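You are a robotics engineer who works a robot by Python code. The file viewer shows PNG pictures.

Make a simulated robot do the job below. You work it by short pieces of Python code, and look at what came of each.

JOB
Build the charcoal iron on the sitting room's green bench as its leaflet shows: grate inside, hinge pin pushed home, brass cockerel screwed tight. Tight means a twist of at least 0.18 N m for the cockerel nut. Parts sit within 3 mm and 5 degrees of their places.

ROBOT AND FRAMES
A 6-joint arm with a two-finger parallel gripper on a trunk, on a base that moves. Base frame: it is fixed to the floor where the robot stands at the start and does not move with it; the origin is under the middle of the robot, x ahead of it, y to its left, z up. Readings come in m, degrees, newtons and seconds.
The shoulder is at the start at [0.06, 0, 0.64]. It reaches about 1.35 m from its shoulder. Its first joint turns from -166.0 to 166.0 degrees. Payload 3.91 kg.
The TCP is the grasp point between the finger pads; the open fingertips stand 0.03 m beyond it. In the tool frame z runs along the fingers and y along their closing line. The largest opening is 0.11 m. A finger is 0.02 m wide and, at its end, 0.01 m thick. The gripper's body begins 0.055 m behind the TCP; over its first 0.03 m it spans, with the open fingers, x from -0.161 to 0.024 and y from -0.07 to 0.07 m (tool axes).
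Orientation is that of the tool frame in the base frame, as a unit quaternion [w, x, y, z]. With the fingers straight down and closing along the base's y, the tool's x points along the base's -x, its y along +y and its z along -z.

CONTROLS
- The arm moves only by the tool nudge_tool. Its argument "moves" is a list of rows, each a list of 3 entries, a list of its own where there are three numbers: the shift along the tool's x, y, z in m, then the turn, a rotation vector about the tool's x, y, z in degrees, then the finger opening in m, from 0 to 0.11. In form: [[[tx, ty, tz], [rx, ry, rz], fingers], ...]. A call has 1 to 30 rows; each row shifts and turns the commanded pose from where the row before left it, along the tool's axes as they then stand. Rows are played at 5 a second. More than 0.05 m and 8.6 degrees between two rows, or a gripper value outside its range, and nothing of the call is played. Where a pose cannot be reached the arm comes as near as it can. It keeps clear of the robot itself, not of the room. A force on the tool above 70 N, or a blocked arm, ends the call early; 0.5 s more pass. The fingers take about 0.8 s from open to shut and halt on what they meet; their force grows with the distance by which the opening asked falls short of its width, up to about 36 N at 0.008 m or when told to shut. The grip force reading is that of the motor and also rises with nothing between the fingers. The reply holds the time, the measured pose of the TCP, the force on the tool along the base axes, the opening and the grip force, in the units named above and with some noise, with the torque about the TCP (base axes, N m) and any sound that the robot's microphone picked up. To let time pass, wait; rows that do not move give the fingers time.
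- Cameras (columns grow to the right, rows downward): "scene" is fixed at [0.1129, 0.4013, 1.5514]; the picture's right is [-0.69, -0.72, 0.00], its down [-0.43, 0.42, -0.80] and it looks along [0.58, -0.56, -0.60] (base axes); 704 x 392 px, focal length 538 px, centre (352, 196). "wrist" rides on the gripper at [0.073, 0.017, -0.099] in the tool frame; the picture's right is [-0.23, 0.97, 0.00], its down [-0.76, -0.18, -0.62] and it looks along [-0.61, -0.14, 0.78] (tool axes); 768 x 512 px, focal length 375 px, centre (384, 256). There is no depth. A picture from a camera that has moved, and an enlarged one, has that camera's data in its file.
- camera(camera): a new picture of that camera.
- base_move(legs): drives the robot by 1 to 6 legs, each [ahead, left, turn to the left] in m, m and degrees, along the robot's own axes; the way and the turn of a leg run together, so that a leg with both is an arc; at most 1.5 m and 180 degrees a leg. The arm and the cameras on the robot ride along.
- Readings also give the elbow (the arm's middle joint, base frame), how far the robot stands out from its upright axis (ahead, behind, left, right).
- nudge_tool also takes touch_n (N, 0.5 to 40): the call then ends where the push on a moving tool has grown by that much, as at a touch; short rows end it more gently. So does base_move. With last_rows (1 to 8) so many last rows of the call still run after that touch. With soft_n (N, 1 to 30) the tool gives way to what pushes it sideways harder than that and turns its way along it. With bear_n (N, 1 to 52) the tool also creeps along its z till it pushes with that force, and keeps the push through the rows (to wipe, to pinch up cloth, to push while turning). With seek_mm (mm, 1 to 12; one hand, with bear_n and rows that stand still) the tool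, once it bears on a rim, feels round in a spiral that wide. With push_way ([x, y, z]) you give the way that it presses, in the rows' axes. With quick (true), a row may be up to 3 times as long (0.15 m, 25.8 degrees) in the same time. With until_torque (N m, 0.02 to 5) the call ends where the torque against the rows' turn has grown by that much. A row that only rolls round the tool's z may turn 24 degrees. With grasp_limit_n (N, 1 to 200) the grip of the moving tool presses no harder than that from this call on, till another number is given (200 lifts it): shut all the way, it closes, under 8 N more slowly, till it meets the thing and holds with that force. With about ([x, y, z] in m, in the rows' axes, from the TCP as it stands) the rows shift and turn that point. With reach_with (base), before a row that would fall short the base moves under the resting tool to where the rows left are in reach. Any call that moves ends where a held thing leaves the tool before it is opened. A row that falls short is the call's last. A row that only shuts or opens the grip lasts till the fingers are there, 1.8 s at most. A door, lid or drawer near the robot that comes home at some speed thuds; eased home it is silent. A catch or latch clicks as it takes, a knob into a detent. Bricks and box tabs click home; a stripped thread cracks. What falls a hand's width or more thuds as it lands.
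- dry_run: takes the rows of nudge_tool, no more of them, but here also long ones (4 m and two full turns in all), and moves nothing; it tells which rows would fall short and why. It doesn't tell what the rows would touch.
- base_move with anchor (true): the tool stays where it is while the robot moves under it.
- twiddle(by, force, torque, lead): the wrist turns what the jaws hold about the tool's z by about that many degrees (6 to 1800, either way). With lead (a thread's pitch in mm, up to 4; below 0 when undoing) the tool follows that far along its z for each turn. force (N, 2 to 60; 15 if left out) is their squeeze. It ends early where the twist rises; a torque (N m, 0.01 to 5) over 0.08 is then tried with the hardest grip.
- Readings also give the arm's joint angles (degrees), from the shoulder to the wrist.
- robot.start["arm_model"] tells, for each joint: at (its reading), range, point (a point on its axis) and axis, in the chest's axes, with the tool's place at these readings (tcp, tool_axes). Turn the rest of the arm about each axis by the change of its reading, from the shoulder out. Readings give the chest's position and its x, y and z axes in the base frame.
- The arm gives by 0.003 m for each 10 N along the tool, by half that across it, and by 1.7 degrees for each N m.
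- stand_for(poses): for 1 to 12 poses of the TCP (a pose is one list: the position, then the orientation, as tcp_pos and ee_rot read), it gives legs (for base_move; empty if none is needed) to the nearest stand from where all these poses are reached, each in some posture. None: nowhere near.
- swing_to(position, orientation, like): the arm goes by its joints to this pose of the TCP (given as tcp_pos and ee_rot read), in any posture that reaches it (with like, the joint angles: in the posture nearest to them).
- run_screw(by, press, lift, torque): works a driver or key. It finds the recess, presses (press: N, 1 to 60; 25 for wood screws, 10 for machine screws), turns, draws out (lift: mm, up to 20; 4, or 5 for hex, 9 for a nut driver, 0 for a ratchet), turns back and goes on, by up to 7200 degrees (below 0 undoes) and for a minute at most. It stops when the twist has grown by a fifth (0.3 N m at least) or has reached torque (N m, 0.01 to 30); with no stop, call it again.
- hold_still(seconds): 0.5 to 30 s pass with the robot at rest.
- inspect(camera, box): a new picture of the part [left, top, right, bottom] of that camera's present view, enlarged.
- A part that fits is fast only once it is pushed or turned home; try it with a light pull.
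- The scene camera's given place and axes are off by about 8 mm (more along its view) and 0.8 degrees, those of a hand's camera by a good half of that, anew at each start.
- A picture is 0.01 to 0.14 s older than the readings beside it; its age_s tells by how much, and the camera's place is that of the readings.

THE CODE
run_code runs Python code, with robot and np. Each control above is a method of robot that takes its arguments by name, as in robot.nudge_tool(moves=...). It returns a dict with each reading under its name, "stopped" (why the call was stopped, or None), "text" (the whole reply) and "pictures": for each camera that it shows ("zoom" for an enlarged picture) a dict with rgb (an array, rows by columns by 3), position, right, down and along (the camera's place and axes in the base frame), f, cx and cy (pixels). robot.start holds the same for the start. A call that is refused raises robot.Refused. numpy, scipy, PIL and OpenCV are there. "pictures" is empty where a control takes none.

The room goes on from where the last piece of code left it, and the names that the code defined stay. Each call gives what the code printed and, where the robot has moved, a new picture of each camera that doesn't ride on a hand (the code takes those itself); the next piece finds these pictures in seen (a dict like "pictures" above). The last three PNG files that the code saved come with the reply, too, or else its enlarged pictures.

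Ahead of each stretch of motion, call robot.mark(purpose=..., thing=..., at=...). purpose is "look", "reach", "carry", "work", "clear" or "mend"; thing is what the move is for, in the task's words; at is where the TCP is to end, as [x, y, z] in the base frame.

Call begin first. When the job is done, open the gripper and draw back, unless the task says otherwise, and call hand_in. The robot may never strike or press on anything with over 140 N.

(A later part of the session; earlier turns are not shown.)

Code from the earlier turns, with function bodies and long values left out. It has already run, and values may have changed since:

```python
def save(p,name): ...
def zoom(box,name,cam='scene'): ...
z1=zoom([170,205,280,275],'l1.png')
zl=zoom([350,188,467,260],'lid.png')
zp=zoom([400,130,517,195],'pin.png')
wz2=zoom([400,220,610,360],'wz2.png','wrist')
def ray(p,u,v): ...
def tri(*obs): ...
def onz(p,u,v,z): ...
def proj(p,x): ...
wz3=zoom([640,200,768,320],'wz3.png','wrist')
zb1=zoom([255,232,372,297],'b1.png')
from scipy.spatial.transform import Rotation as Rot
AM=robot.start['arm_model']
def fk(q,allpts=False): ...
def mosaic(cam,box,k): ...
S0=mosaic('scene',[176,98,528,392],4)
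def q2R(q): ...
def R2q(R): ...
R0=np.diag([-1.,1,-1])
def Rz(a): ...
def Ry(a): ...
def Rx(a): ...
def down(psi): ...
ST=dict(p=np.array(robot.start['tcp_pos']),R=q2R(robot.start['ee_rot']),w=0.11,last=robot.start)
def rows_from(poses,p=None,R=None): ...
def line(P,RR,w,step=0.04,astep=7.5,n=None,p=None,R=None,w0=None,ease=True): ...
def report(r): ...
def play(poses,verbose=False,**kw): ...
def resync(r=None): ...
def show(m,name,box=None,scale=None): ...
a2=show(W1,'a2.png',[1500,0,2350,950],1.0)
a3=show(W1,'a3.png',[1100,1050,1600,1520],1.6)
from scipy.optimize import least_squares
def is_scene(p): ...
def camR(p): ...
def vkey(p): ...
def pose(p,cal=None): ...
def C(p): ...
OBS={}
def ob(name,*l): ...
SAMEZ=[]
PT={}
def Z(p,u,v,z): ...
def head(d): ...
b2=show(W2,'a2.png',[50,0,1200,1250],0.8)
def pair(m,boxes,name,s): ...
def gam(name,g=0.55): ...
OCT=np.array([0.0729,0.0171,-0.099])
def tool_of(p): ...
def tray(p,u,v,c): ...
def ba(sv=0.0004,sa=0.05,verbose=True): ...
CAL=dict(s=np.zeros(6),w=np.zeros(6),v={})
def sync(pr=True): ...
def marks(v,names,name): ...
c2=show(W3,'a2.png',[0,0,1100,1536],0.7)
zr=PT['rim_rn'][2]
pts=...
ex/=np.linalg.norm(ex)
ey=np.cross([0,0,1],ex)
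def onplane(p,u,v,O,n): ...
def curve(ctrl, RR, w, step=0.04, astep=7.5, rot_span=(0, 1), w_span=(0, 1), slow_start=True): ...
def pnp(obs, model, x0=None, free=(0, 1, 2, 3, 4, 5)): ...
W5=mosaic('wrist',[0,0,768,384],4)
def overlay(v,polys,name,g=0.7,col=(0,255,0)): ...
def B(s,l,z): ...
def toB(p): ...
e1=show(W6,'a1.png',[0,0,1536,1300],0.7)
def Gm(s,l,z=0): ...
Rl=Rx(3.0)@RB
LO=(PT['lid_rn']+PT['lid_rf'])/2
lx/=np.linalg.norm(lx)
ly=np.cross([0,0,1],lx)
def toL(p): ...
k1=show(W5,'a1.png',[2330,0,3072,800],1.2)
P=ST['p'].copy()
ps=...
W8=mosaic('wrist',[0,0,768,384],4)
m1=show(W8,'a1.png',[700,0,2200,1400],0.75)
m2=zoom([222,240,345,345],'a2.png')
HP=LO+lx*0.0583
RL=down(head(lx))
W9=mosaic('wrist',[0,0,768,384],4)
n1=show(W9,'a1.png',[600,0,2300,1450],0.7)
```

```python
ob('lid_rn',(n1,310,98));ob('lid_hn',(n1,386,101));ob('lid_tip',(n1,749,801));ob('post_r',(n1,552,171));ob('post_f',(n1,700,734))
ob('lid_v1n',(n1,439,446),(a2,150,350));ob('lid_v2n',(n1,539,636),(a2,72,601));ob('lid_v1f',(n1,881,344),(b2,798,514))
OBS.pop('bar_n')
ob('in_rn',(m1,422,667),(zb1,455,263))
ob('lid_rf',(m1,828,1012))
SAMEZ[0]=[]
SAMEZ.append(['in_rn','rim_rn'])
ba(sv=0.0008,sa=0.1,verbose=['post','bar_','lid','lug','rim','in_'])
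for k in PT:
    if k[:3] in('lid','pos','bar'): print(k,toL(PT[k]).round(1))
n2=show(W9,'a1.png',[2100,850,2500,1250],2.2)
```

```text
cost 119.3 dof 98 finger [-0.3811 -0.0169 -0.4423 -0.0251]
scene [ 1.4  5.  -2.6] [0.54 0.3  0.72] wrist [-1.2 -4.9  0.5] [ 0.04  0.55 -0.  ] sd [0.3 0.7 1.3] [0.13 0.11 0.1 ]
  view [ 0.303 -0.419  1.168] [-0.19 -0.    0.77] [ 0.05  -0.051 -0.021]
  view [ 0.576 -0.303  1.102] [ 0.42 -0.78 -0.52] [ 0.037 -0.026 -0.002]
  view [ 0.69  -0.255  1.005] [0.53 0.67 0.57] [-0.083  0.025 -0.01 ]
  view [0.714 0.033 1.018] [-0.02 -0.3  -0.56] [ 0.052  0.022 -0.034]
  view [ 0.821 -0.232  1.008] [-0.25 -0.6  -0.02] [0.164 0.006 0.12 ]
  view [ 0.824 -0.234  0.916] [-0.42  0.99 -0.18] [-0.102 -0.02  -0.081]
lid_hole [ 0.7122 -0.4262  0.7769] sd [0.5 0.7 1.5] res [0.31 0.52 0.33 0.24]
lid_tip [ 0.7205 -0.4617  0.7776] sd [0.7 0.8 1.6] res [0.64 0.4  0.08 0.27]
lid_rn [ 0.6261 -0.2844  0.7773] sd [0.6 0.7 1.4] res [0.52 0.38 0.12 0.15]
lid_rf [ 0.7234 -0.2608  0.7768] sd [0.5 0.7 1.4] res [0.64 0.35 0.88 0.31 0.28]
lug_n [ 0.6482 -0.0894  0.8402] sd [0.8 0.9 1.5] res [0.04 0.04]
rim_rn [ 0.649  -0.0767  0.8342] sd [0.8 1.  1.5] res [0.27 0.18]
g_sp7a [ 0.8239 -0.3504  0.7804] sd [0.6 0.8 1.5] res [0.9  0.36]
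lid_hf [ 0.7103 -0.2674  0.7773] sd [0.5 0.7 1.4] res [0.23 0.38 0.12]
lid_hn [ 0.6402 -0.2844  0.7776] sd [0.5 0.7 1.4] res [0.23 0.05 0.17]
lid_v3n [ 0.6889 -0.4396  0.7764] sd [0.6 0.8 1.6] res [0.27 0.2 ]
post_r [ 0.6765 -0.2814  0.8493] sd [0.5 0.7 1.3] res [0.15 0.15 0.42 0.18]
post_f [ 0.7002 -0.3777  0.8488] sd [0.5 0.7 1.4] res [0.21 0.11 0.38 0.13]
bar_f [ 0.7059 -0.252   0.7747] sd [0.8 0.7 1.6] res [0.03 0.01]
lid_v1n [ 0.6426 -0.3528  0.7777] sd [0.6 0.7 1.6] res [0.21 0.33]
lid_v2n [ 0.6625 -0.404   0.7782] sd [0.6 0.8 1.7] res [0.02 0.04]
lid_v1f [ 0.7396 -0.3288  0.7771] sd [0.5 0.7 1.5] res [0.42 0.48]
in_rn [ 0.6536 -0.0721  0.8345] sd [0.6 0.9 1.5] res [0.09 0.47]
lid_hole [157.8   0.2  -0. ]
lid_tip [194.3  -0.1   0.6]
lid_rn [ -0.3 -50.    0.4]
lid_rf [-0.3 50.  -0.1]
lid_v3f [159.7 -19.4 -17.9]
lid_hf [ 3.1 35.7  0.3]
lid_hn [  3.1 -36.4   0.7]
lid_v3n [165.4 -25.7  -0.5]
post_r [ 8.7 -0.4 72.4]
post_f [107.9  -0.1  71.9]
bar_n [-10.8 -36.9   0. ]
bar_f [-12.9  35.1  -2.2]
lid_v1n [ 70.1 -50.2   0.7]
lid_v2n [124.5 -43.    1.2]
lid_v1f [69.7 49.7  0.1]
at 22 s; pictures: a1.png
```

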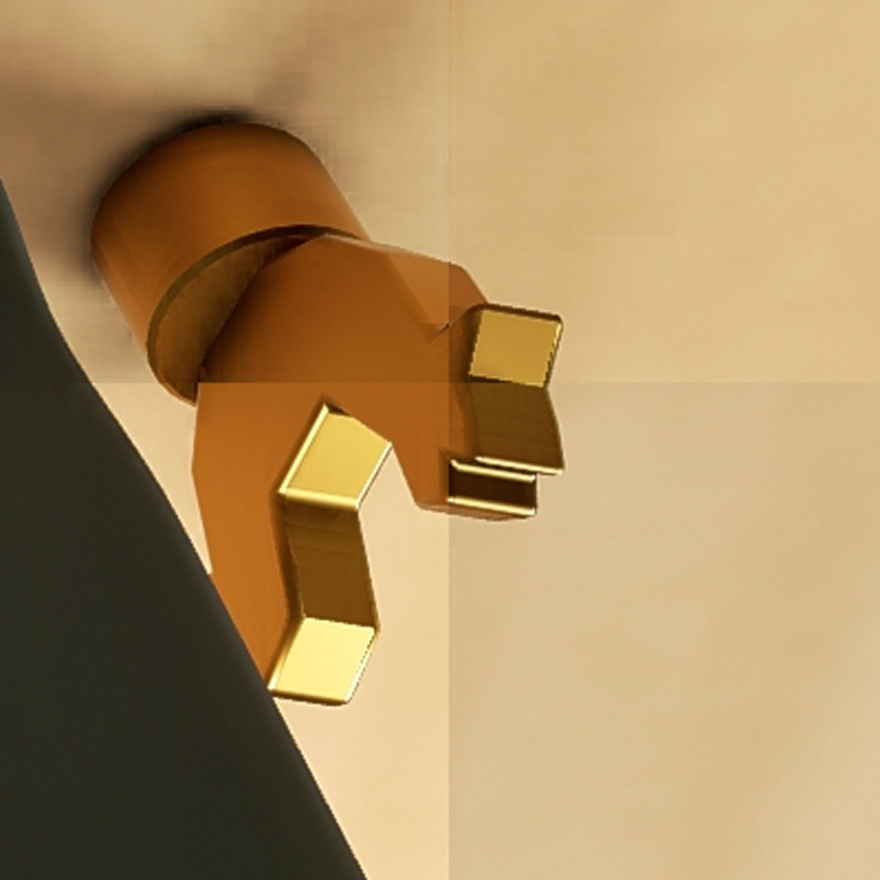

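```python
def true_tool(p):
    P,R=tool_of(p);d=CAL['v'].get(vkey(p))
    if d is None: return P,R
    dR=Rot.from_rotvec(d[3:]).as_matrix();R2=dR@R
    return np.array(p['position'])+d[:3]-R2@OCT,R2
LO=(PT['lid_rn']+PT['lid_rf'])/2;lx=PT['lid_tip']-LO;lx[2]=0;lx/=np.linalg.norm(lx);ly=np.cross([0,0,1],lx)
P,R=true_tool(W9);print(P,np.degrees(Rot.from_matrix(R@RL.T).as_rotvec()))
ST['p']=P;ST['R']=Rot.from_rotvec(np.radians([-0.15,0.22,0.1])).as_matrix()@RL
HP=LO+lx*0.060-ly*0.0002;HP[2]=0.849;RL=down(head(lx))
ps=line(HP,RL,0.045,step=0.02)+[(HP,RL,0.030),(HP,RL,0.0),(HP,RL,0.0)]
r=play(ps)
W10=mosaic('wrist',[0,0,768,384],4);print(tool_of(W10)[0])
o1=show(W10,'a1.png',[400,0,2400,1500],0.6);gam('a1.png',0.8)
o2=zoom([350,180,467,260],'a2.png')
```

```text
[ 0.6905 -0.3299  0.9067] [-0.1748  0.1203 -0.0401]
t 24.5 tcp [ 0.6876 -0.3289  0.8489] err mm [-1.0862  2.0595 -0.1   ] rot err [ 0.29 -0.37  0.2 ] F [-1.2, 0.4, 0.3] T [-0.1, -0.01, -0.04] w 0.0294 g 35.0 q [27.9, 12.7, 0.0, 98.1, 0.4, 68.8, 48.2] stopped None
[ 0.6873 -0.3292  0.8474]
at 25 s; pictures: scene, a1.png, a2.png
```

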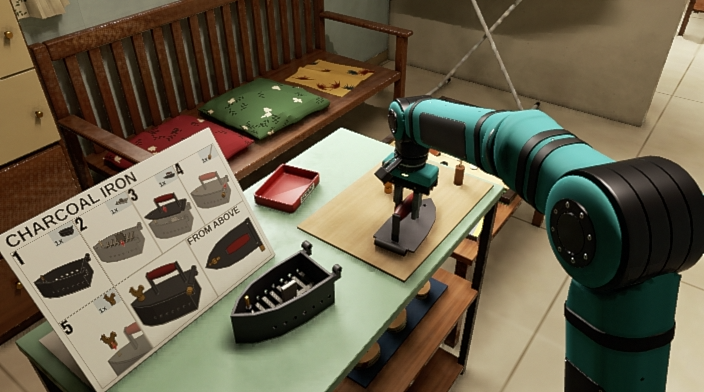

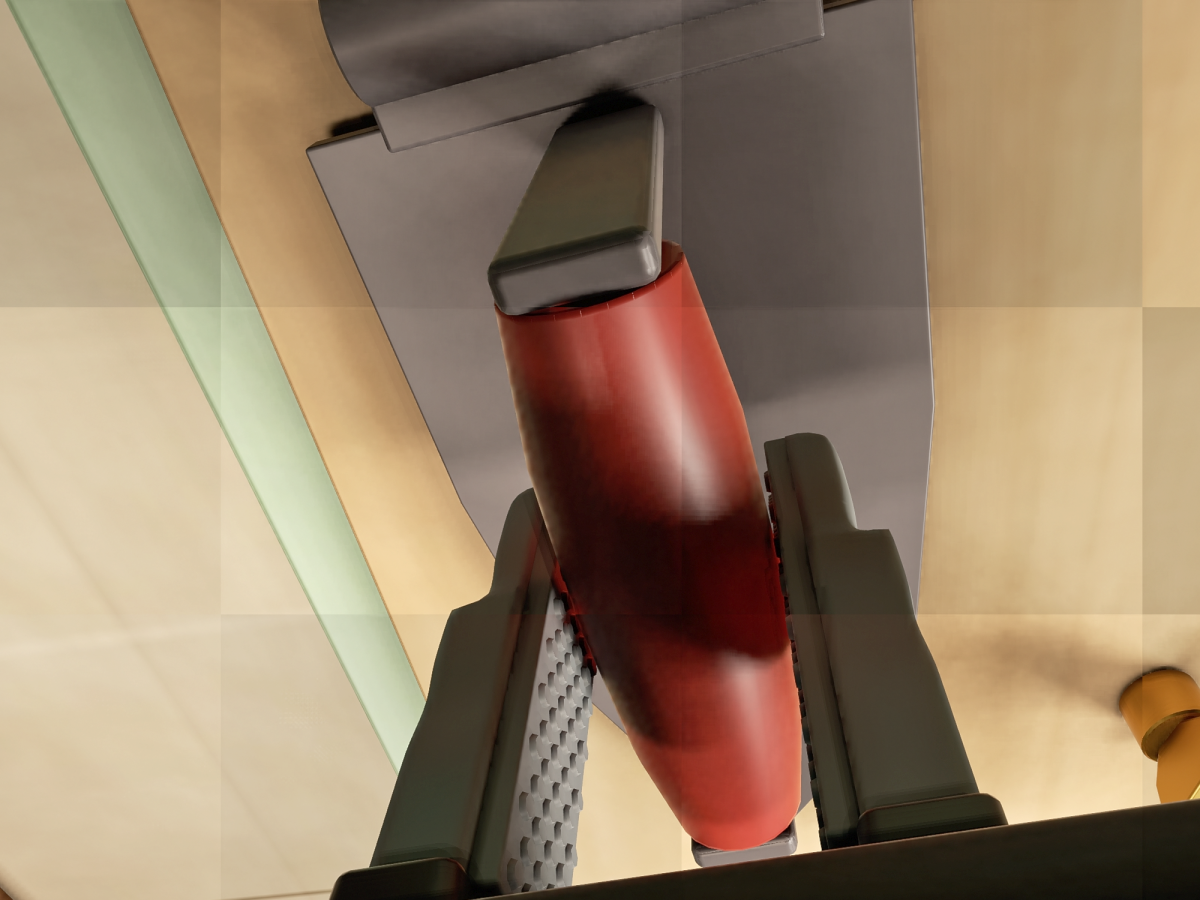

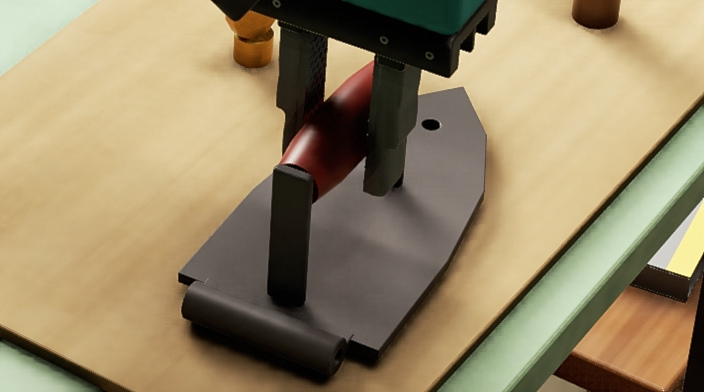

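```python
def Lm(s,l,z=0): return LO+lx*s/1000+ly*l/1000+np.array([0,0,z/1000])
lidm=dict(rn=Lm(0,-50),hn=Lm(3.3,-36.2,.4),hf=Lm(3.3,36,.4),v1f=Lm(70,49.6),v1n=Lm(70,-49.6),post_r=Lm(8.9,0,72.1),post_f=Lm(108.1,0,72.0))
lo=dict(rn=(306,150),hn=(391,153),hf=(824,38),v1f=(934,405),v1n=(463,505),post_r=(578,280))
T,Rm=pnp([(o1,*lo[k]) for k in lo],[lidm[k] for k in lo])
P10,R10=tool_of(W10)
print('lid origin in tool',R10.T@(T(LO)-P10)*1000)
tg=B(58.5,0.5,0.945);RT=down(head(ex))
robot.mark(purpose='carry',thing='lid',at=[float(tg[0]),float(tg[1]),0.912])
ST['p']=np.array([0.6875,-0.3292,0.848])
ps=curve([ST['p']+[0,0,0.14],ST['p']+[-0.005,0.01,0.13],[0.685,-0.16,0.97],tg],RT,0.0,rot_span=(0.16,0.86),astep=8.0,step=0.035)
print(len(ps))
for p in ps[::2]: print(p[0],round(head(p[1]@[-1,0,0])),end='; ')
print(robot.dry_run(moves=rows_from(ps))['text'])
```

```text
pnp shift mm [-1.   -0.04  0.53] rot [0.15 0.1  0.27] rms px 1.03
lid origin in tool [58.2448 -0.2142 69.6985]
26
[ 0.6875 -0.3291  0.8648] -76; [ 0.6869 -0.325   0.92  ] -72; [ 0.6863 -0.3156  0.9445] -57; [ 0.6858 -0.2956  0.961 ] -41; [ 0.6858 -0.2701  0.9676] -26; [ 0.6862 -0.2439  0.9693] -10; [ 0.6869 -0.2175  0.9688] 5; [ 0.688  -0.1912  0.9672] 20; [ 0.6892 -0.165   0.9649] 36; [ 0.6907 -0.1388  0.9621] 51; [ 0.6925 -0.1127  0.9589] 66; [ 0.6944 -0.0867  0.9554] 82; [ 0.699  -0.0369  0.9478] 88; every row is in reach
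at 25 s; pictures: scene
```

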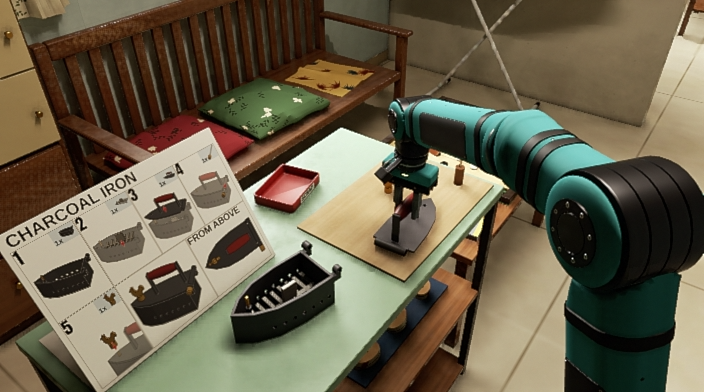

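```python
sc=robot.start['pictures']['scene']
br=Z(sc,274,257,0.76);bl=Z(sc,110,388,0.76);e=(bl-br)/np.linalg.norm(bl-br)
tr=onplane(sc,208,128,br,e);print(br,bl,tr)
assert tr[0]>br[0]+0.04
r=play(ps)
W11=mosaic('wrist',[0,0,768,384],4);print(tool_of(W11)[0])
p1=show(W11,'a1.png',[400,0,2400,1500],0.6);gam('a1.png',0.8)
p2=zoom([222,262,310,327],'a2.png');gam('a2.png',0.7)
p3=zoom([280,230,368,295],'a3.png');gam('a3.png',0.7)
```

```text
[ 0.8386 -0.0746  0.76  ] [0.7783 0.3185 0.76  ] [ 0.9821 -0.0526  1.0274]
t 30.2 tcp [ 0.7011 -0.0231  0.9452] err mm [ 0.2785 -2.7049  0.2   ] rot err [ 0.08  0.08 -0.1 ] F [-0.4, -0.4, -7.6] T [-0.02, -0.01, -0.01] w 0.0294 g 34.8 q [2.1, 4.5, 0.0, 98.1, 0.1, 77.3, -90.1] stopped None
[ 0.701  -0.0234  0.9442]
at 30 s; pictures: scene, a1.png, a2.png, a3.png
```

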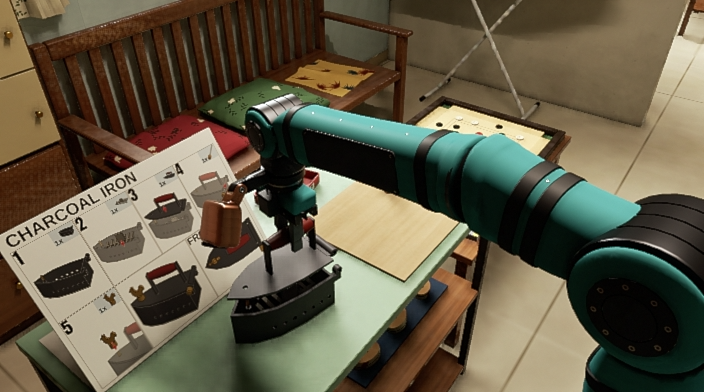

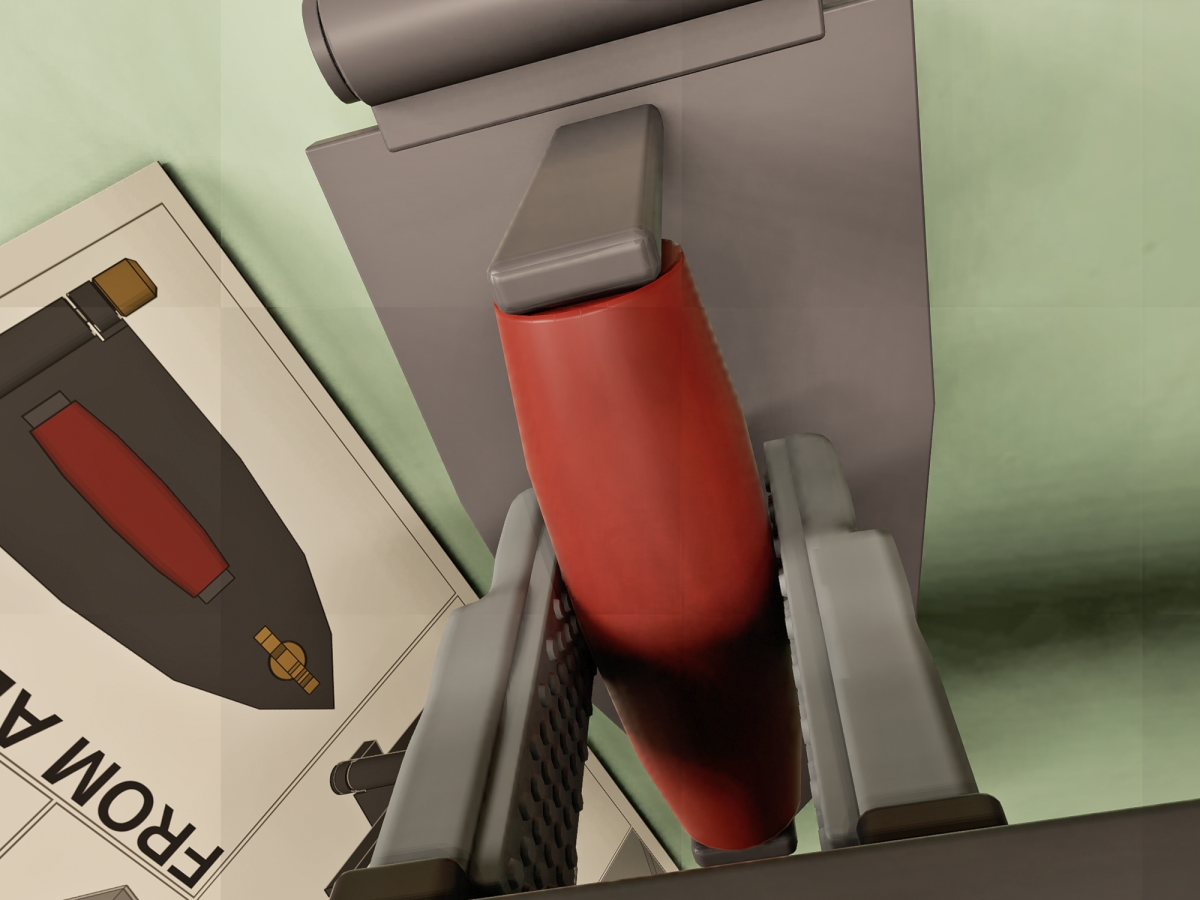

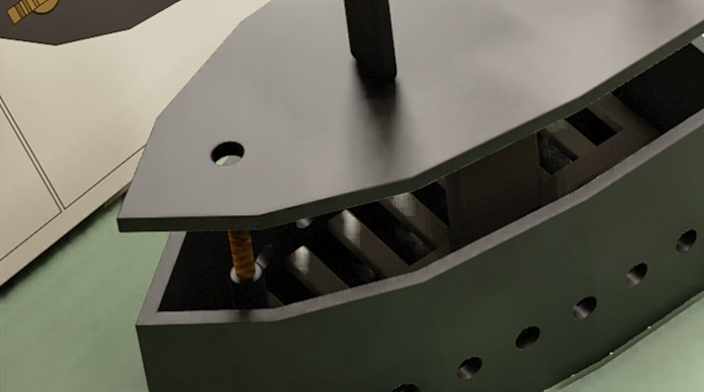

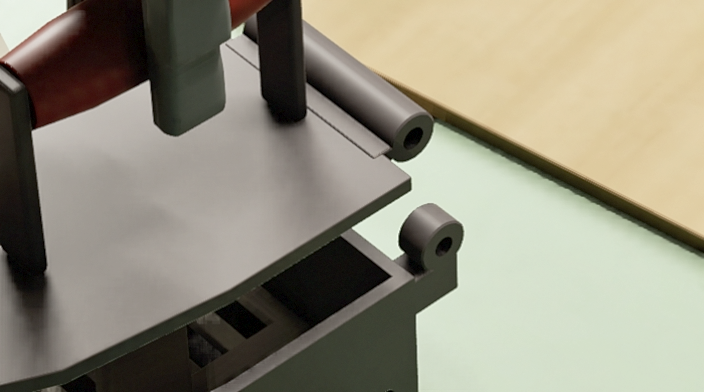

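```python
q1=zoom([250,235,290,265],'a1.png')
q2=show(W11,'a2.png',[500,150,1100,650],1.6)
print(q1['f'])
```

```text
7036.5
at 30 s; pictures: a1.png, a2.png
```

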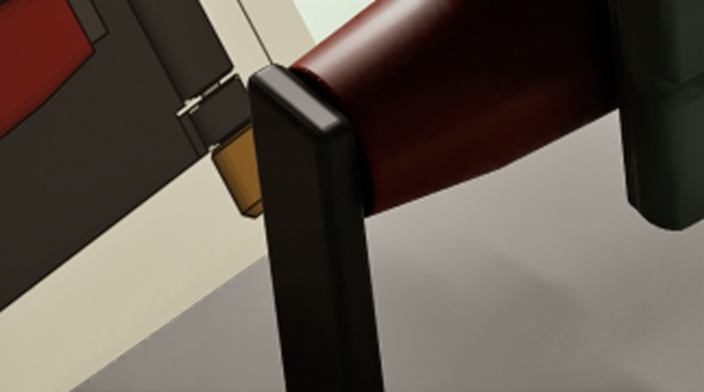

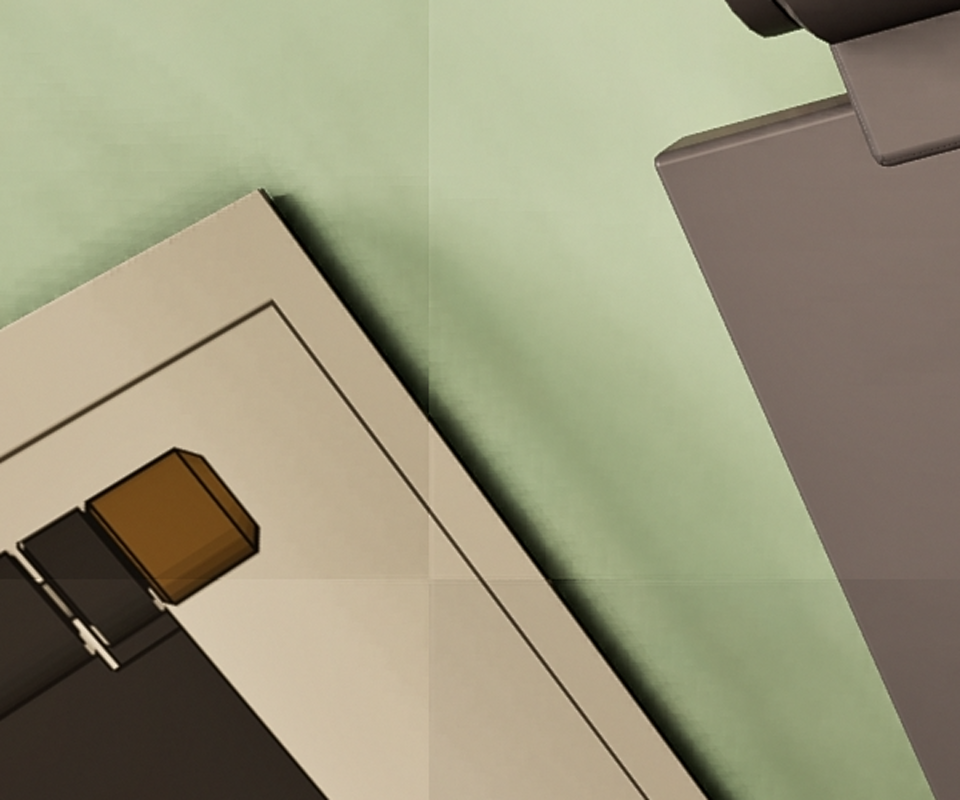

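```python
ob('lf_in',(z1,612,277),(k1,114,757),(q2,272,302))
ob('lf_out',(k1,75,801),(q2,260,189))
ob('lf_tip',(z1,244,352),(p1,334,709))
ob('lf_v3',(z1,307,360),(p1,332,634))
ob('lf_v2',(z1,376,345),(p1,304,553))
ob('lf_u2',(z1,303,215),(p1,175,681))
ob('H_hf',(p3,374,157),(p1,824,38))
ob('H_hn',(p3,224,42),(p1,391,152))
ob('b_v1f',(m1,929,215),(zb1,107,209),(e1,1008,700) ) ; OBS['b_v1f']=OBS['b_v1f'][:2]
ba(sv=0.0007,sa=0.1,verbose=['H_','lf','lug','rim','in_','b_'])
zr=PT['rim_rn'][2]
BP={k:Z(*v,zr) for k,v in pts.items()}
O=(BP['rn']+BP['rf'])/2;ex=BP['tip']-O;ex/=np.linalg.norm(ex);ey=np.cross([0,0,1],ex);print(O,head(ex))
print('now tip',toB(Z(p2,136,325,zr)),'lug',toB(Z(p3,444,246,PT['lug_n'][2])),'stud base',toB(onplane(p2,245,273,O,ey)))
P11,R11=true_tool(W11);print('tool',toB(P11))
for k in('H_hf','H_hn'): print(k,toB(PT[k]))
for zt in (P11[2]-0.0697,P11[2]-0.0687):
    print(zt)
    for nm,o in dict(hole=(p2,227,153),tip=(p2,118,219),rnear=(p3,411,177),hf=(p3,374,157),bar=(p3,413,137)).items(): print('  ',nm,toB(Z(*o,zt)).round(1))
T,Rm=pnp([(p1,*lo[k]) for k in lo],[tool_of(W11)[0]+tool_of(W11)[1]@R10.T@(lidm[k]-P10) for k in lo])
```

```text
cost 133.8 dof 109 finger [-0.397  -0.1582 -0.4836 -0.0652]
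scene [ 0.4  5.5 -0.7] [0.54 0.37 0.58] wrist [-1.1 -5.   1.2] [ 0.03  0.52 -0.09] sd [0.3 0.7 1.1] [0.11 0.09 0.08]
  view [ 0.303 -0.419  1.168] [-0.18 -0.07  0.68] [ 0.051 -0.054 -0.034]
  view [ 0.576 -0.303  1.102] [ 0.35 -0.78 -0.45] [ 0.03  -0.016 -0.011]
  view [ 0.681 -0.096  1.043] [0.51 0.23 0.49] [ 0.023 -0.057  0.036]
  view [ 0.69  -0.255  1.005] [0.42 0.6  0.61] [-0.097  0.024 -0.013]
  view [0.714 0.033 1.018] [-0.28 -0.87 -0.78] [ 0.039  0.022 -0.049]
  view [0.719 0.066 1.01 ] [ 0.25  0.49 -0.15] [ 0.05  -0.014  0.032]
  view [ 0.821 -0.232  1.008] [-0.38 -0.57 -0.11] [0.148 0.009 0.112]
  view [ 0.824 -0.234  0.916] [-0.65  0.94 -0.22] [-0.101 -0.003 -0.088]
lid_rf [ 0.7231 -0.2613  0.7764] sd [0.4 0.5 1.3] res [0.67 0.34 0.9  0.31 0.28]
lug_n [ 0.648  -0.09    0.8395] sd [0.7 0.7 1.4] res [0.06 0.06]
rim_rn [ 0.6487 -0.0774  0.8336] sd [0.7 0.7 1.4] res [0.29 0.21]
g_sp7a [ 0.8236 -0.3508  0.7798] sd [0.5 0.7 1.4] res [0.93 0.37]
in_rn [ 0.6533 -0.0729  0.834 ] sd [0.5 0.6 1.3] res [0.09 0.38]
lf_in [ 0.8382 -0.0702  0.7696] sd [1.2 0.7 1.9] res [0.35 0.09 0.05]
lf_out [ 0.8363 -0.0796  0.7635] sd [1.2 0.7 2. ] res [0.07 0.07]
lf_tip [0.8463 0.0766 0.8246] sd [1.1 0.8 1.6] res [0.27 0.13]
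lf_v3 [0.8411 0.0568 0.8104] sd [1.1 0.7 1.6] res [0.18 0.09]
lf_v2 [0.8401 0.0304 0.8005] sd [1.1 0.7 1.7] res [0.21 0.09]
lf_u2 [0.8667 0.0351 0.8484] sd [1.1 0.7 1.5] res [0.07 0.02]
H_hf [ 0.6639 -0.0762  0.8747] sd [0.6 0.6 1.4] res [0.34 0.04]
H_hn [ 0.7359 -0.0787  0.8752] sd [0.8 0.6 1.5] res [0.43 0.05]
b_v1f [ 0.7502 -0.0116  0.8328] sd [0.7 0.7 1.7] res [0.08 0.54]
[ 0.6982 -0.0787  0.8336] 88.30755749129891
now tip [194.3088  -0.5061 833.5908] lug [-12.3031  50.3851 839.4953] stud base [158.2322  -0.     828.3558]
tool [ 55.7099  -1.6397 944.758 ]
H_hf [  1.5083  34.352  874.699 ]
H_hn [  1.1064 -37.6595 875.2262]
0.8750580133525864
   hole [156.3  -2.2 875.1]
   tip [192.7  -1.7 875.1]
   rnear [ -0.8  49.2 875.1]
   hf [  1.5  34.9 875.1]
   bar [-13.1  36.3 875.1]
0.8760580133525864
   hole [156.8  -1.3 876.1]
   tip [193.1  -0.8 876.1]
   rnear [ -0.1  50.1 876.1]
   hf [  2.2  35.7 876.1]
   bar [-12.4  37.1 876.1]
pnp shift mm [1.76 0.44 0.56] rot [-0.16 -0.19  0.35] rms px 1.03
at 30 s; pictures: none, as the robot has not moved
```

```python
P=ST['p']+ex*0.0018+ey*0.0015
r=play([(P-[0,0,0.004],RT,0.0),(P-[0,0,0.010],RT,0.0),(P-[0,0,0.013],RT,0.0)])
W12=mosaic('wrist',[0,0,768,384],4);P12=tool_of(W12)[0];print(toB(P12),toB(np.array(r['tcp_pos'])))
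p1=show(W12,'a1.png',[400,0,2400,1500],0.6);gam('a1.png',0.8)
p2=zoom([222,262,310,327],'a2.png');gam('a2.png',0.7)
p3=zoom([280,230,368,295],'a3.png');gam('a3.png',0.7)
```

```text
t 31.7 tcp [ 0.7    -0.0211  0.9324] err mm [ 0.6246 -2.5484  0.4   ] rot err [ 0.08  0.08 -0.1 ] F [-0.8, -0.2, -7.9] T [-0.05, 0.02, 0.02] w 0.0294 g 34.7 q [1.9, 4.5, 0.0, 99.5, 0.1, 75.9, -89.9] stopped None
[ 58.2644   1.3225 932.2058] [ 57.6372  -0.0668 932.4   ]
at 32 s; pictures: scene, a1.png, a2.png, a3.png
```

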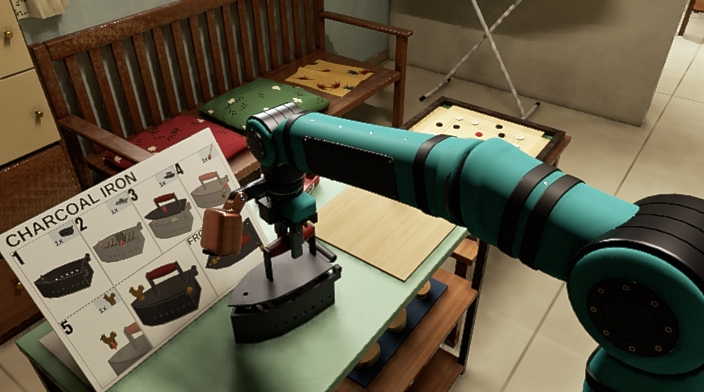

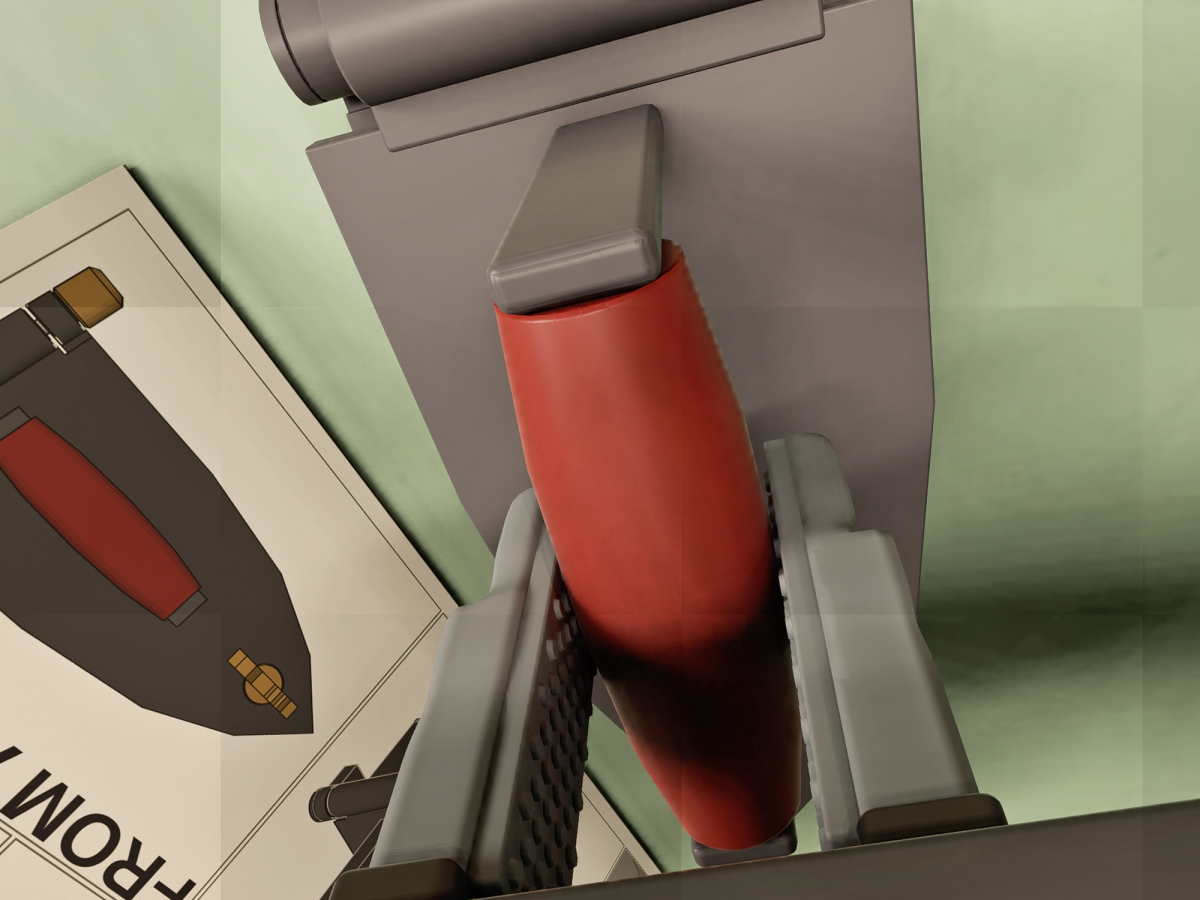

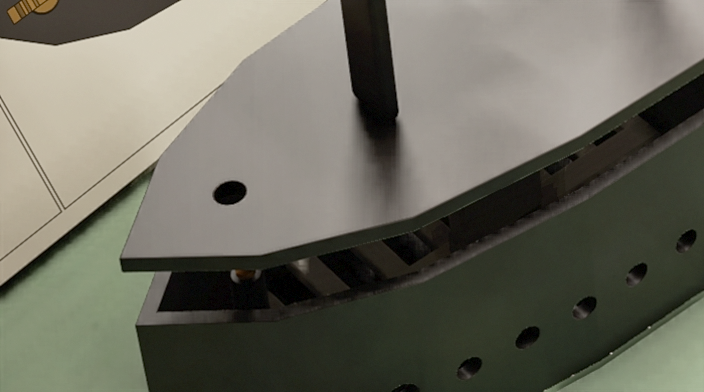

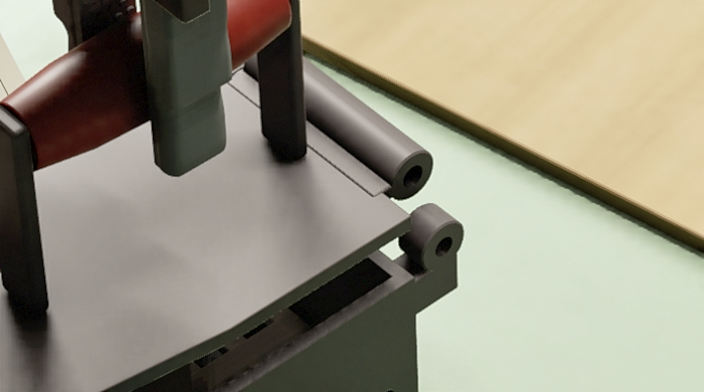

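```python
ob('lf_in',(p1,129,209));ob('lf_out',(p1,123,165));ob('lf_tip',(p1,313,733));ob('lf_v3',(p1,310,655));ob('lf_v2',(p1,282,574));ob('lf_u2',(p1,143,707))
ob('J_hf',(p3,373,196),(p1,824,38));ob('J_hn',(p3,223,81),(p1,391,152))
ba(sv=0.0007,sa=0.1,verbose=['J_','lug','rim'])
zr=PT['rim_rn'][2]
BP={k:Z(*v,zr) for k,v in pts.items()}
O=(BP['rn']+BP['rf'])/2;ex=BP['tip']-O;ex/=np.linalg.norm(ex);ey=np.cross([0,0,1],ex);print(O,head(ex))
P12,R12=true_tool(W12);print('tool',toB(P12))
for k in('J_hf','J_hn'): print(k,toB(PT[k]))
zt=P12[2]-0.0697
for nm,o in dict(hole=(p2,229.5,192.5),tip=(p2,120,258),rnear=(p3,410,216),hf=(p3,373,196),bar=(p3,412,177)).items(): print('  ',nm,toB(Z(*o,zt)).round(1))
```

```text
cost 141.4 dof 123 finger [-0.403  -0.1874 -0.4993 -0.0629]
scene [ 0.7  6.1 -0.4] [0.56 0.36 0.58] wrist [-1.1 -4.9  1.3] [ 0.04  0.52 -0.1 ] sd [0.3 0.7 1. ] [0.11 0.09 0.08]
  view [ 0.303 -0.419  1.168] [-0.19 -0.1   0.67] [ 0.045 -0.052 -0.036]
  view [ 0.576 -0.303  1.102] [ 0.3  -0.8  -0.48] [ 0.03  -0.015 -0.014]
  view [ 0.679 -0.093  1.031] [ 0.55 -0.    0.14] [-0.016 -0.02  -0.012]
  view [ 0.681 -0.096  1.043] [0.24 0.27 0.57] [ 0.038 -0.05   0.062]
  view [ 0.69  -0.255  1.005] [0.39 0.61 0.58] [-0.097  0.025 -0.015]
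  view [0.714 0.033 1.018] [-0.32 -0.88 -0.81] [ 0.038  0.024 -0.054]
  view [0.719 0.066 1.01 ] [ 0.15  0.45 -0.19] [ 0.047 -0.004  0.026]
  view [ 0.821 -0.232  1.008] [-0.4  -0.54 -0.15] [0.149 0.008 0.109]
  view [ 0.824 -0.234  0.916] [-0.68  0.98 -0.28] [-0.1   -0.003 -0.09 ]
lid_rf [ 0.723  -0.2613  0.7763] sd [0.4 0.5 1.3] res [0.68 0.34 0.9  0.31 0.28]
lug_n [ 0.6479 -0.0901  0.8393] sd [0.7 0.6 1.4] res [0.05 0.05]
rim_rn [ 0.6486 -0.0775  0.8334] sd [0.7 0.6 1.3] res [0.3  0.21]
g_sp7a [ 0.8236 -0.3509  0.7796] sd [0.5 0.6 1.4] res [0.92 0.37]
J_hf [ 0.6616 -0.0735  0.8616] sd [0.5 0.5 1.4] res [0.17 0.02]
J_hn [ 0.734  -0.0759  0.8615] sd [0.6 0.5 1.5] res [0.51 0.06]
[ 0.6981 -0.0788  0.8334] 88.32359942452885
tool [ 58.3332   0.5884 932.331 ]
J_hf [  4.2313  36.6865 861.6446]
J_hn [  3.9143 -35.7985 861.4529]
   hole [158.9   0.4 862.6]
   tip [195.3   0.3 862.6]
   rnear [  2.3  51.9 862.6]
   hf [  4.8  37.6 862.6]
   bar [ -9.5  39.4 862.6]
at 32 s; pictures: none, as the robot has not moved
```

```python
P=ST['p']-ex*0.0004-ey*0.0002
r=play([(P-[0,0,d],RT,0.0) for d in np.arange(0.003,0.0301,0.003)],touch_n=7)
W13=mosaic('wrist',[0,0,576,256],4);P13=tool_of(W13)[0];print(toB(P13),toB(np.array(r['tcp_pos'])))
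p1=show(W13,'a1.png',[400,0,2300,1024],0.6);gam('a1.png',0.8)
p2=zoom([222,262,310,327],'a2.png');gam('a2.png',0.7)
p3=zoom([280,230,368,295],'a3.png');gam('a3.png',0.7)
```

```text
t 34.1 tcp [ 0.698  -0.0218  0.9101] err mm [-1.5636 -2.8427  8.1   ] rot err [ 0.08  0.08 -0.1 ] F [-0.1, -0.1, -7.6] T [-0.06, -0.01, 0.01] w 0.0294 g 34.7 q [2.0, 4.9, 0.0, 101.3, 0.1, 73.7, -90.0] stopped stopped in row 10: the force on the tool changed by as much as was asked; the commanded pose now lies on the row's line, as far along as the tool got
clock: 34.1
tcp_pos: [0.698, -0.0218, 0.9101]
ee_rot: [0.0, -0.695, 0.719, 0.001]
force: [-0.1, -0.1, -7.6]
wrist_torque: [-0.06, -0.01, 0.01]
width: 0.0294
grasp_force: 34.7
joint angles: [2.0, 4.9, 0.0, 101.3, 0.1, 73.7, -90.0]
elbow: [0.1572, -0.0023, 1.226]
joints allow a turn about the tool's z of: [260.0, -80.0]
robot x, y, heading: [-0.0026, -0.0013, 0.4]
stands out: [0.755, 0.305, 0.305, 0.305]
chest position: [0.0625, 0.0003, 0.6388]
chest axes: [[1.0, 0.0, -0.0038], [0.0, 1.0, 0.0001], [0.0038, -0.0001, 1.0]]
stopped in row 10: the force on the tool changed by as much as was asked; the commanded pose now lies on the row's line, as far along as the tool got
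[ 56.1364   1.3086 909.8105] [ 56.9632   1.7828 910.1   ]
at 34 s; pictures: scene, a1.png, a2.png, a3.png
```

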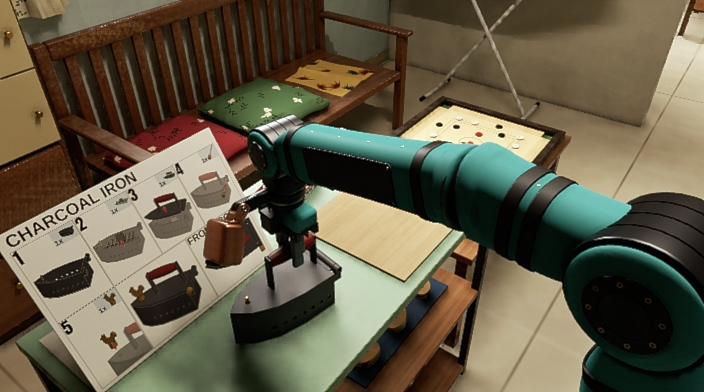

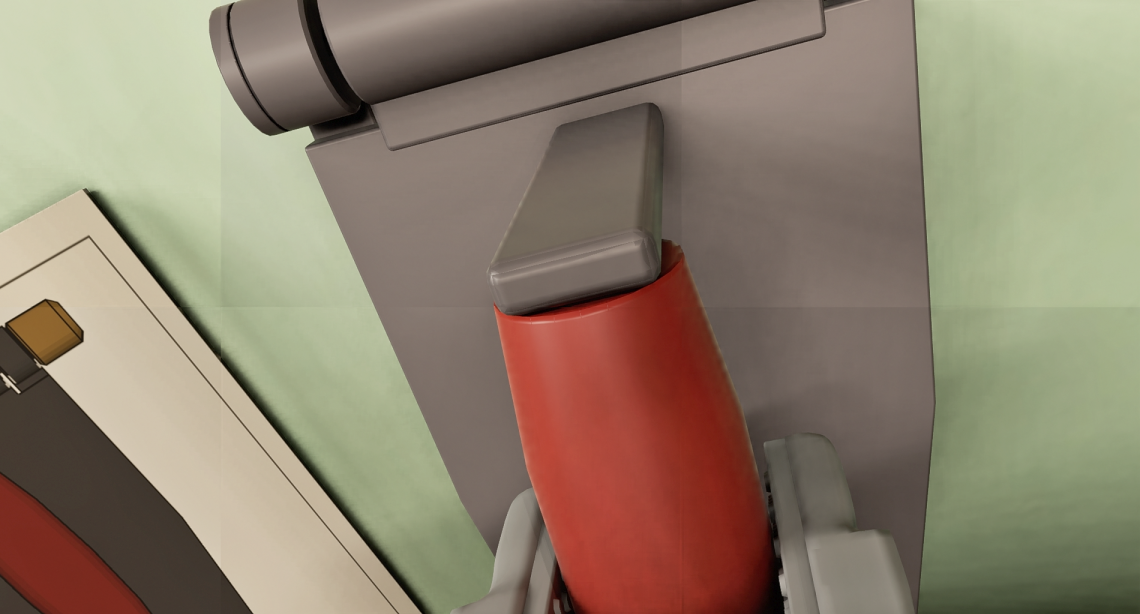

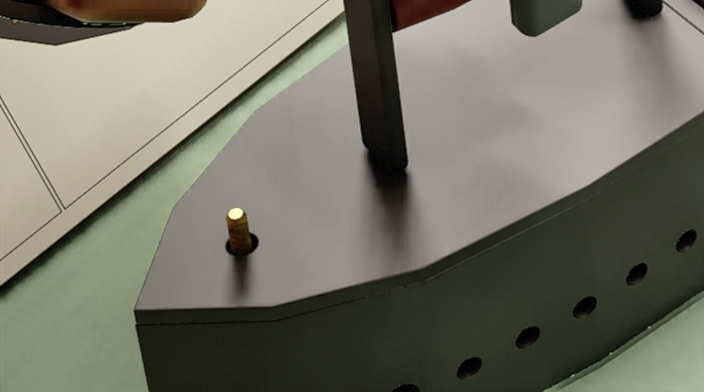

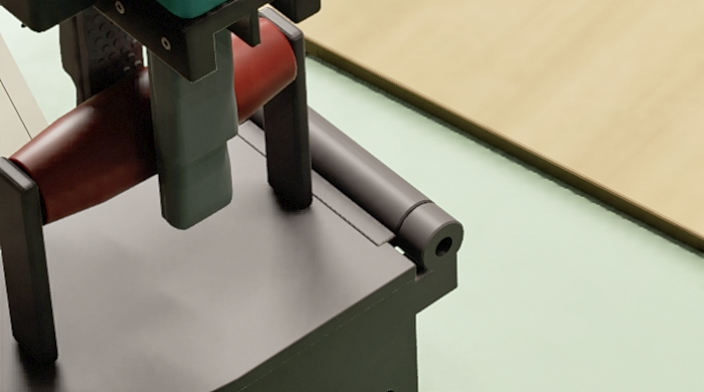

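```python
s1=zoom([322,260,348,284],'a1.png');gam('a1.png',0.55)
s2=zoom([226,290,260,322],'a2.png');gam('a2.png',0.55)
s3=show(W13,'a3.png',[700,0,1150,300],2.4);gam('a3.png',0.7)
print(s1['f'],s2['f'])
```

```text
8616.1 6596.7
at 34 s; pictures: a1.png, a2.png, a3.png
```

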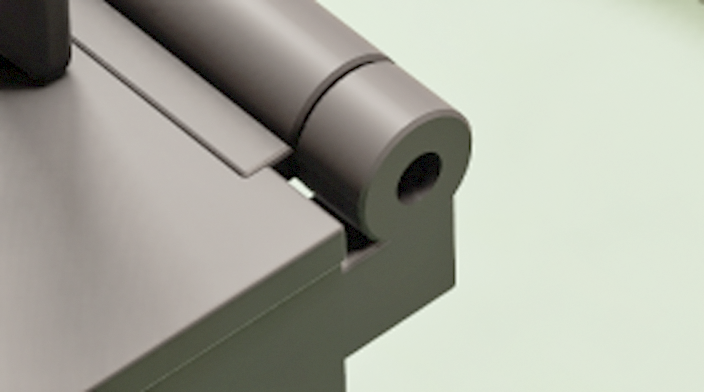

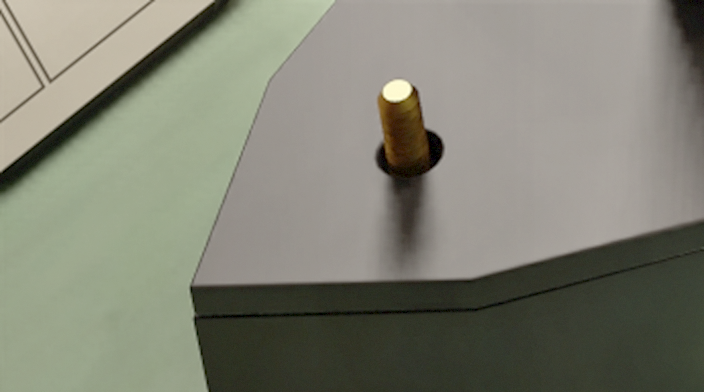

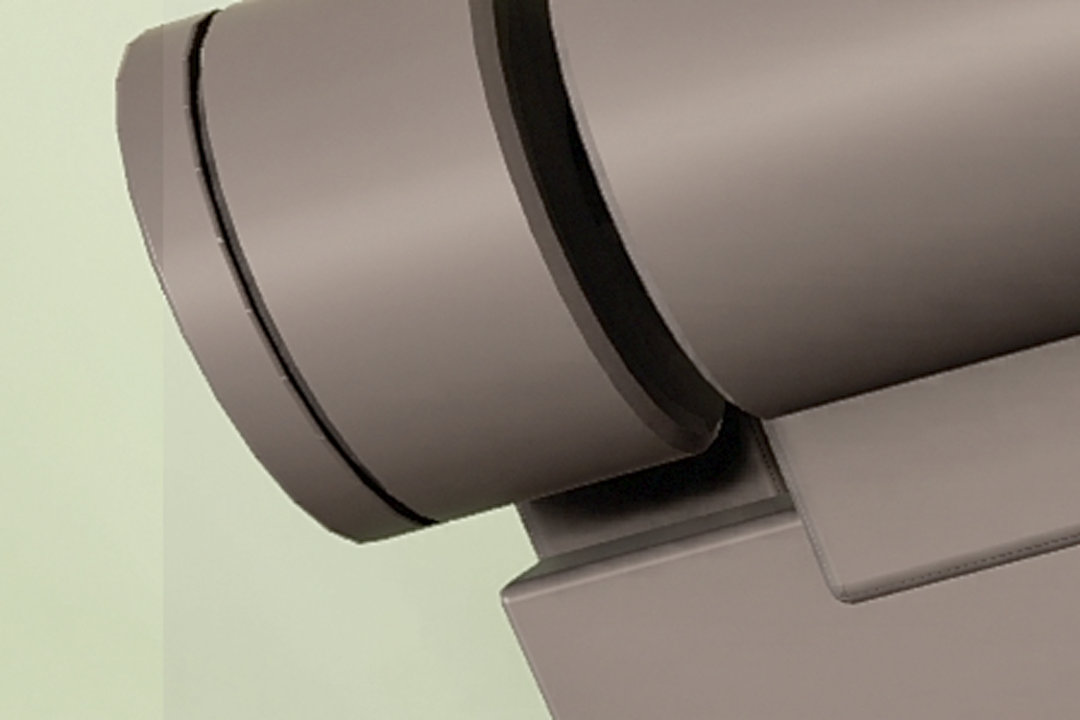

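```python
ob('holder',); 
print('holder',PT['holder'],'pin_top',PT['pin_top'],'board',PT['board_c'])
ax=PT['holder']
def onaxis(p,u,v,a):
    o,d=ray(C(p),u,v);t=((a-o)[:2]@d[:2])/(d[:2]@d[:2]);x=o+d*t;return x,np.linalg.norm((x-a)[:2])*1000,t
for nm,o in dict(top_s=(zp,380,79),top_w=(a3,385,648)).items(): print(nm,onaxis(*o,ax))
def wid(p,a,b,X):
    o,d1=ray(C(p),*a);_,d2=ray(C(p),*b);return np.arccos(d1@d2)*np.linalg.norm(X-o)*1000
print('head d',wid(a3,(334,580),(453,590),ax+[0,0,.058]),wid(zp,(356,108),(402,112),ax+[0,0,.058]),'shaft d',wid(a3,(394,430),(431,433),ax+[0,0,.03]),'holder d',wid(a3,(356,303),(497,309),ax),'holder hole',wid(a3,(405,306),(447,309),ax))
print('head bottom centre',onaxis(a3,398,539,ax),'cyl top centre',onaxis(a3,388,632,ax))
print('lug hole',wid(wz3,(607,256),(642,258),PT['lug_n']),wid(s1,(402,201),(436,154),PT['lug_n']),'lug d',wid(wz3,(581,255),(669,262),PT['lug_n']))
print('barrel hole',wid(c2,(33,130),(101,196),PT['bar_f']),wid(b2,(474,40),(504,93),PT['bar_f']))
print('holder base',onaxis(a3,448,106,ax))
LIM=np.array(AM['range']);IDX=[0,1,3,4,5,6]
def ik(P,R,q0):
    def f(x):
        q=np.zeros(7);q[IDX]=x;p,r=fk(q);return np.r_[(p-P)*5,Rot.from_matrix(r@R.T).as_rotvec()]
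    s=least_squares(f,np.clip(np.array(q0)[IDX],LIM[IDX,0]+.1,LIM[IDX,1]-.1),bounds=(LIM[IDX,0],LIM[IDX,1]));q=np.zeros(7);q[IDX]=s.x;return q,np.linalg.norm(s.fun)
a=43
for psi in (-90,-60,-30,0,30,45,60,75,90,110,130):
    R=Rz(psi)@Ry(a)@R0;P=np.array([0.718,-0.569,0.877])-R[:,2]*0.023
    q,e=ik(P,R,[40,20,0,80,0,80,-40-psi]);print(psi,R[:,2].round(2),q.round(0),round(e,3))
Ri=Rz(head(-ey))@Ry(-(90-a))@R0
for x in (0.525,0.58,0.635):
    q,e=ik(np.array([x,-0.088,0.839])-Ri[:,2]*0.023,Ri,[10,0,0,120,0,20,0]);print(x,q.round(0),round(e,3))
```

```text
holder [ 0.7184 -0.5692  0.8165] pin_top [ 0.7171 -0.5666  0.8867] board [ 0.6519 -0.6283  0.7664]
top_s (array([ 0.7191, -0.5687,  0.8847]), np.float64(0.8407312506502357), np.float64(1.3248850542458201))
top_w (array([ 0.7183, -0.5692,  0.8848]), np.float64(0.09004427969670549), np.float64(0.37088000558824225))
head d 17.92603939760842 18.145293530438526 shaft d 5.913861037908899 holder d 23.810255952905475 holder hole 7.10804923738471
head bottom centre (array([ 0.7183, -0.5692,  0.8651]), np.float64(0.03702172487870036), np.float64(0.38254356858170974)) cyl top centre (array([ 0.7184, -0.5692,  0.882 ]), np.float64(0.07763660804978648), np.float64(0.3724988854705609))
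lug hole 6.7908724146463895 6.725915848573146 lug d 17.114019073008713
barrel hole 7.747224311156421 7.6791862095481855
holder base (array([ 0.7183, -0.5692,  0.7661]), np.float64(0.07338796257569484), np.float64(0.4495884396291892))
-90 [-0.    0.68 -0.73] [ 48.  42.   0.  54.  31. 115.  48.] 0.006
-60 [-0.34  0.59 -0.73] [ 44.  41.   0.  54.  14. 115.  20.] 0.209
-30 [-0.59  0.34 -0.73] [ 39.  41.   0.  54.  -8. 115. -12.] 0.237
0 [-0.68  0.   -0.73] [ 35.  41.   0.  54. -27. 115. -41.] 0.076
30 [-0.59 -0.34 -0.73] [ 32.  36.   0.  64. -38. 101. -62.] 0.0
45 [-0.48 -0.48 -0.73] [ 31.  32.   0.  71. -41.  90. -71.] 0.0
60 [-0.34 -0.59 -0.73] [ 31.  27.   0.  78. -44.  78. -80.] 0.0
75 [-0.18 -0.66 -0.73] [ 31.  23.   0.  84. -46.  66. -89.] 0.0
90 [-0.   -0.68 -0.73] [  32.   20.    0.   90.  -45.   54. -100.] 0.0
110 [ 0.23 -0.64 -0.73] [  35.   16.    0.   95.  -39.   38. -120.] 0.0
130 [ 0.44 -0.52 -0.73] [  39.   14.    0.   97.  -17.   27. -157.] 0.0
0.525 [ 15. -24.   0. 141.  31.  20. -39.] 0.0
0.58 [ 13. -18.   0. 137.  30.  17. -37.] 0.0
0.635 [ 11. -12.   0. 132.  29.  15. -34.] 0.0
at 34 s; pictures: none, as the robot has not moved
```

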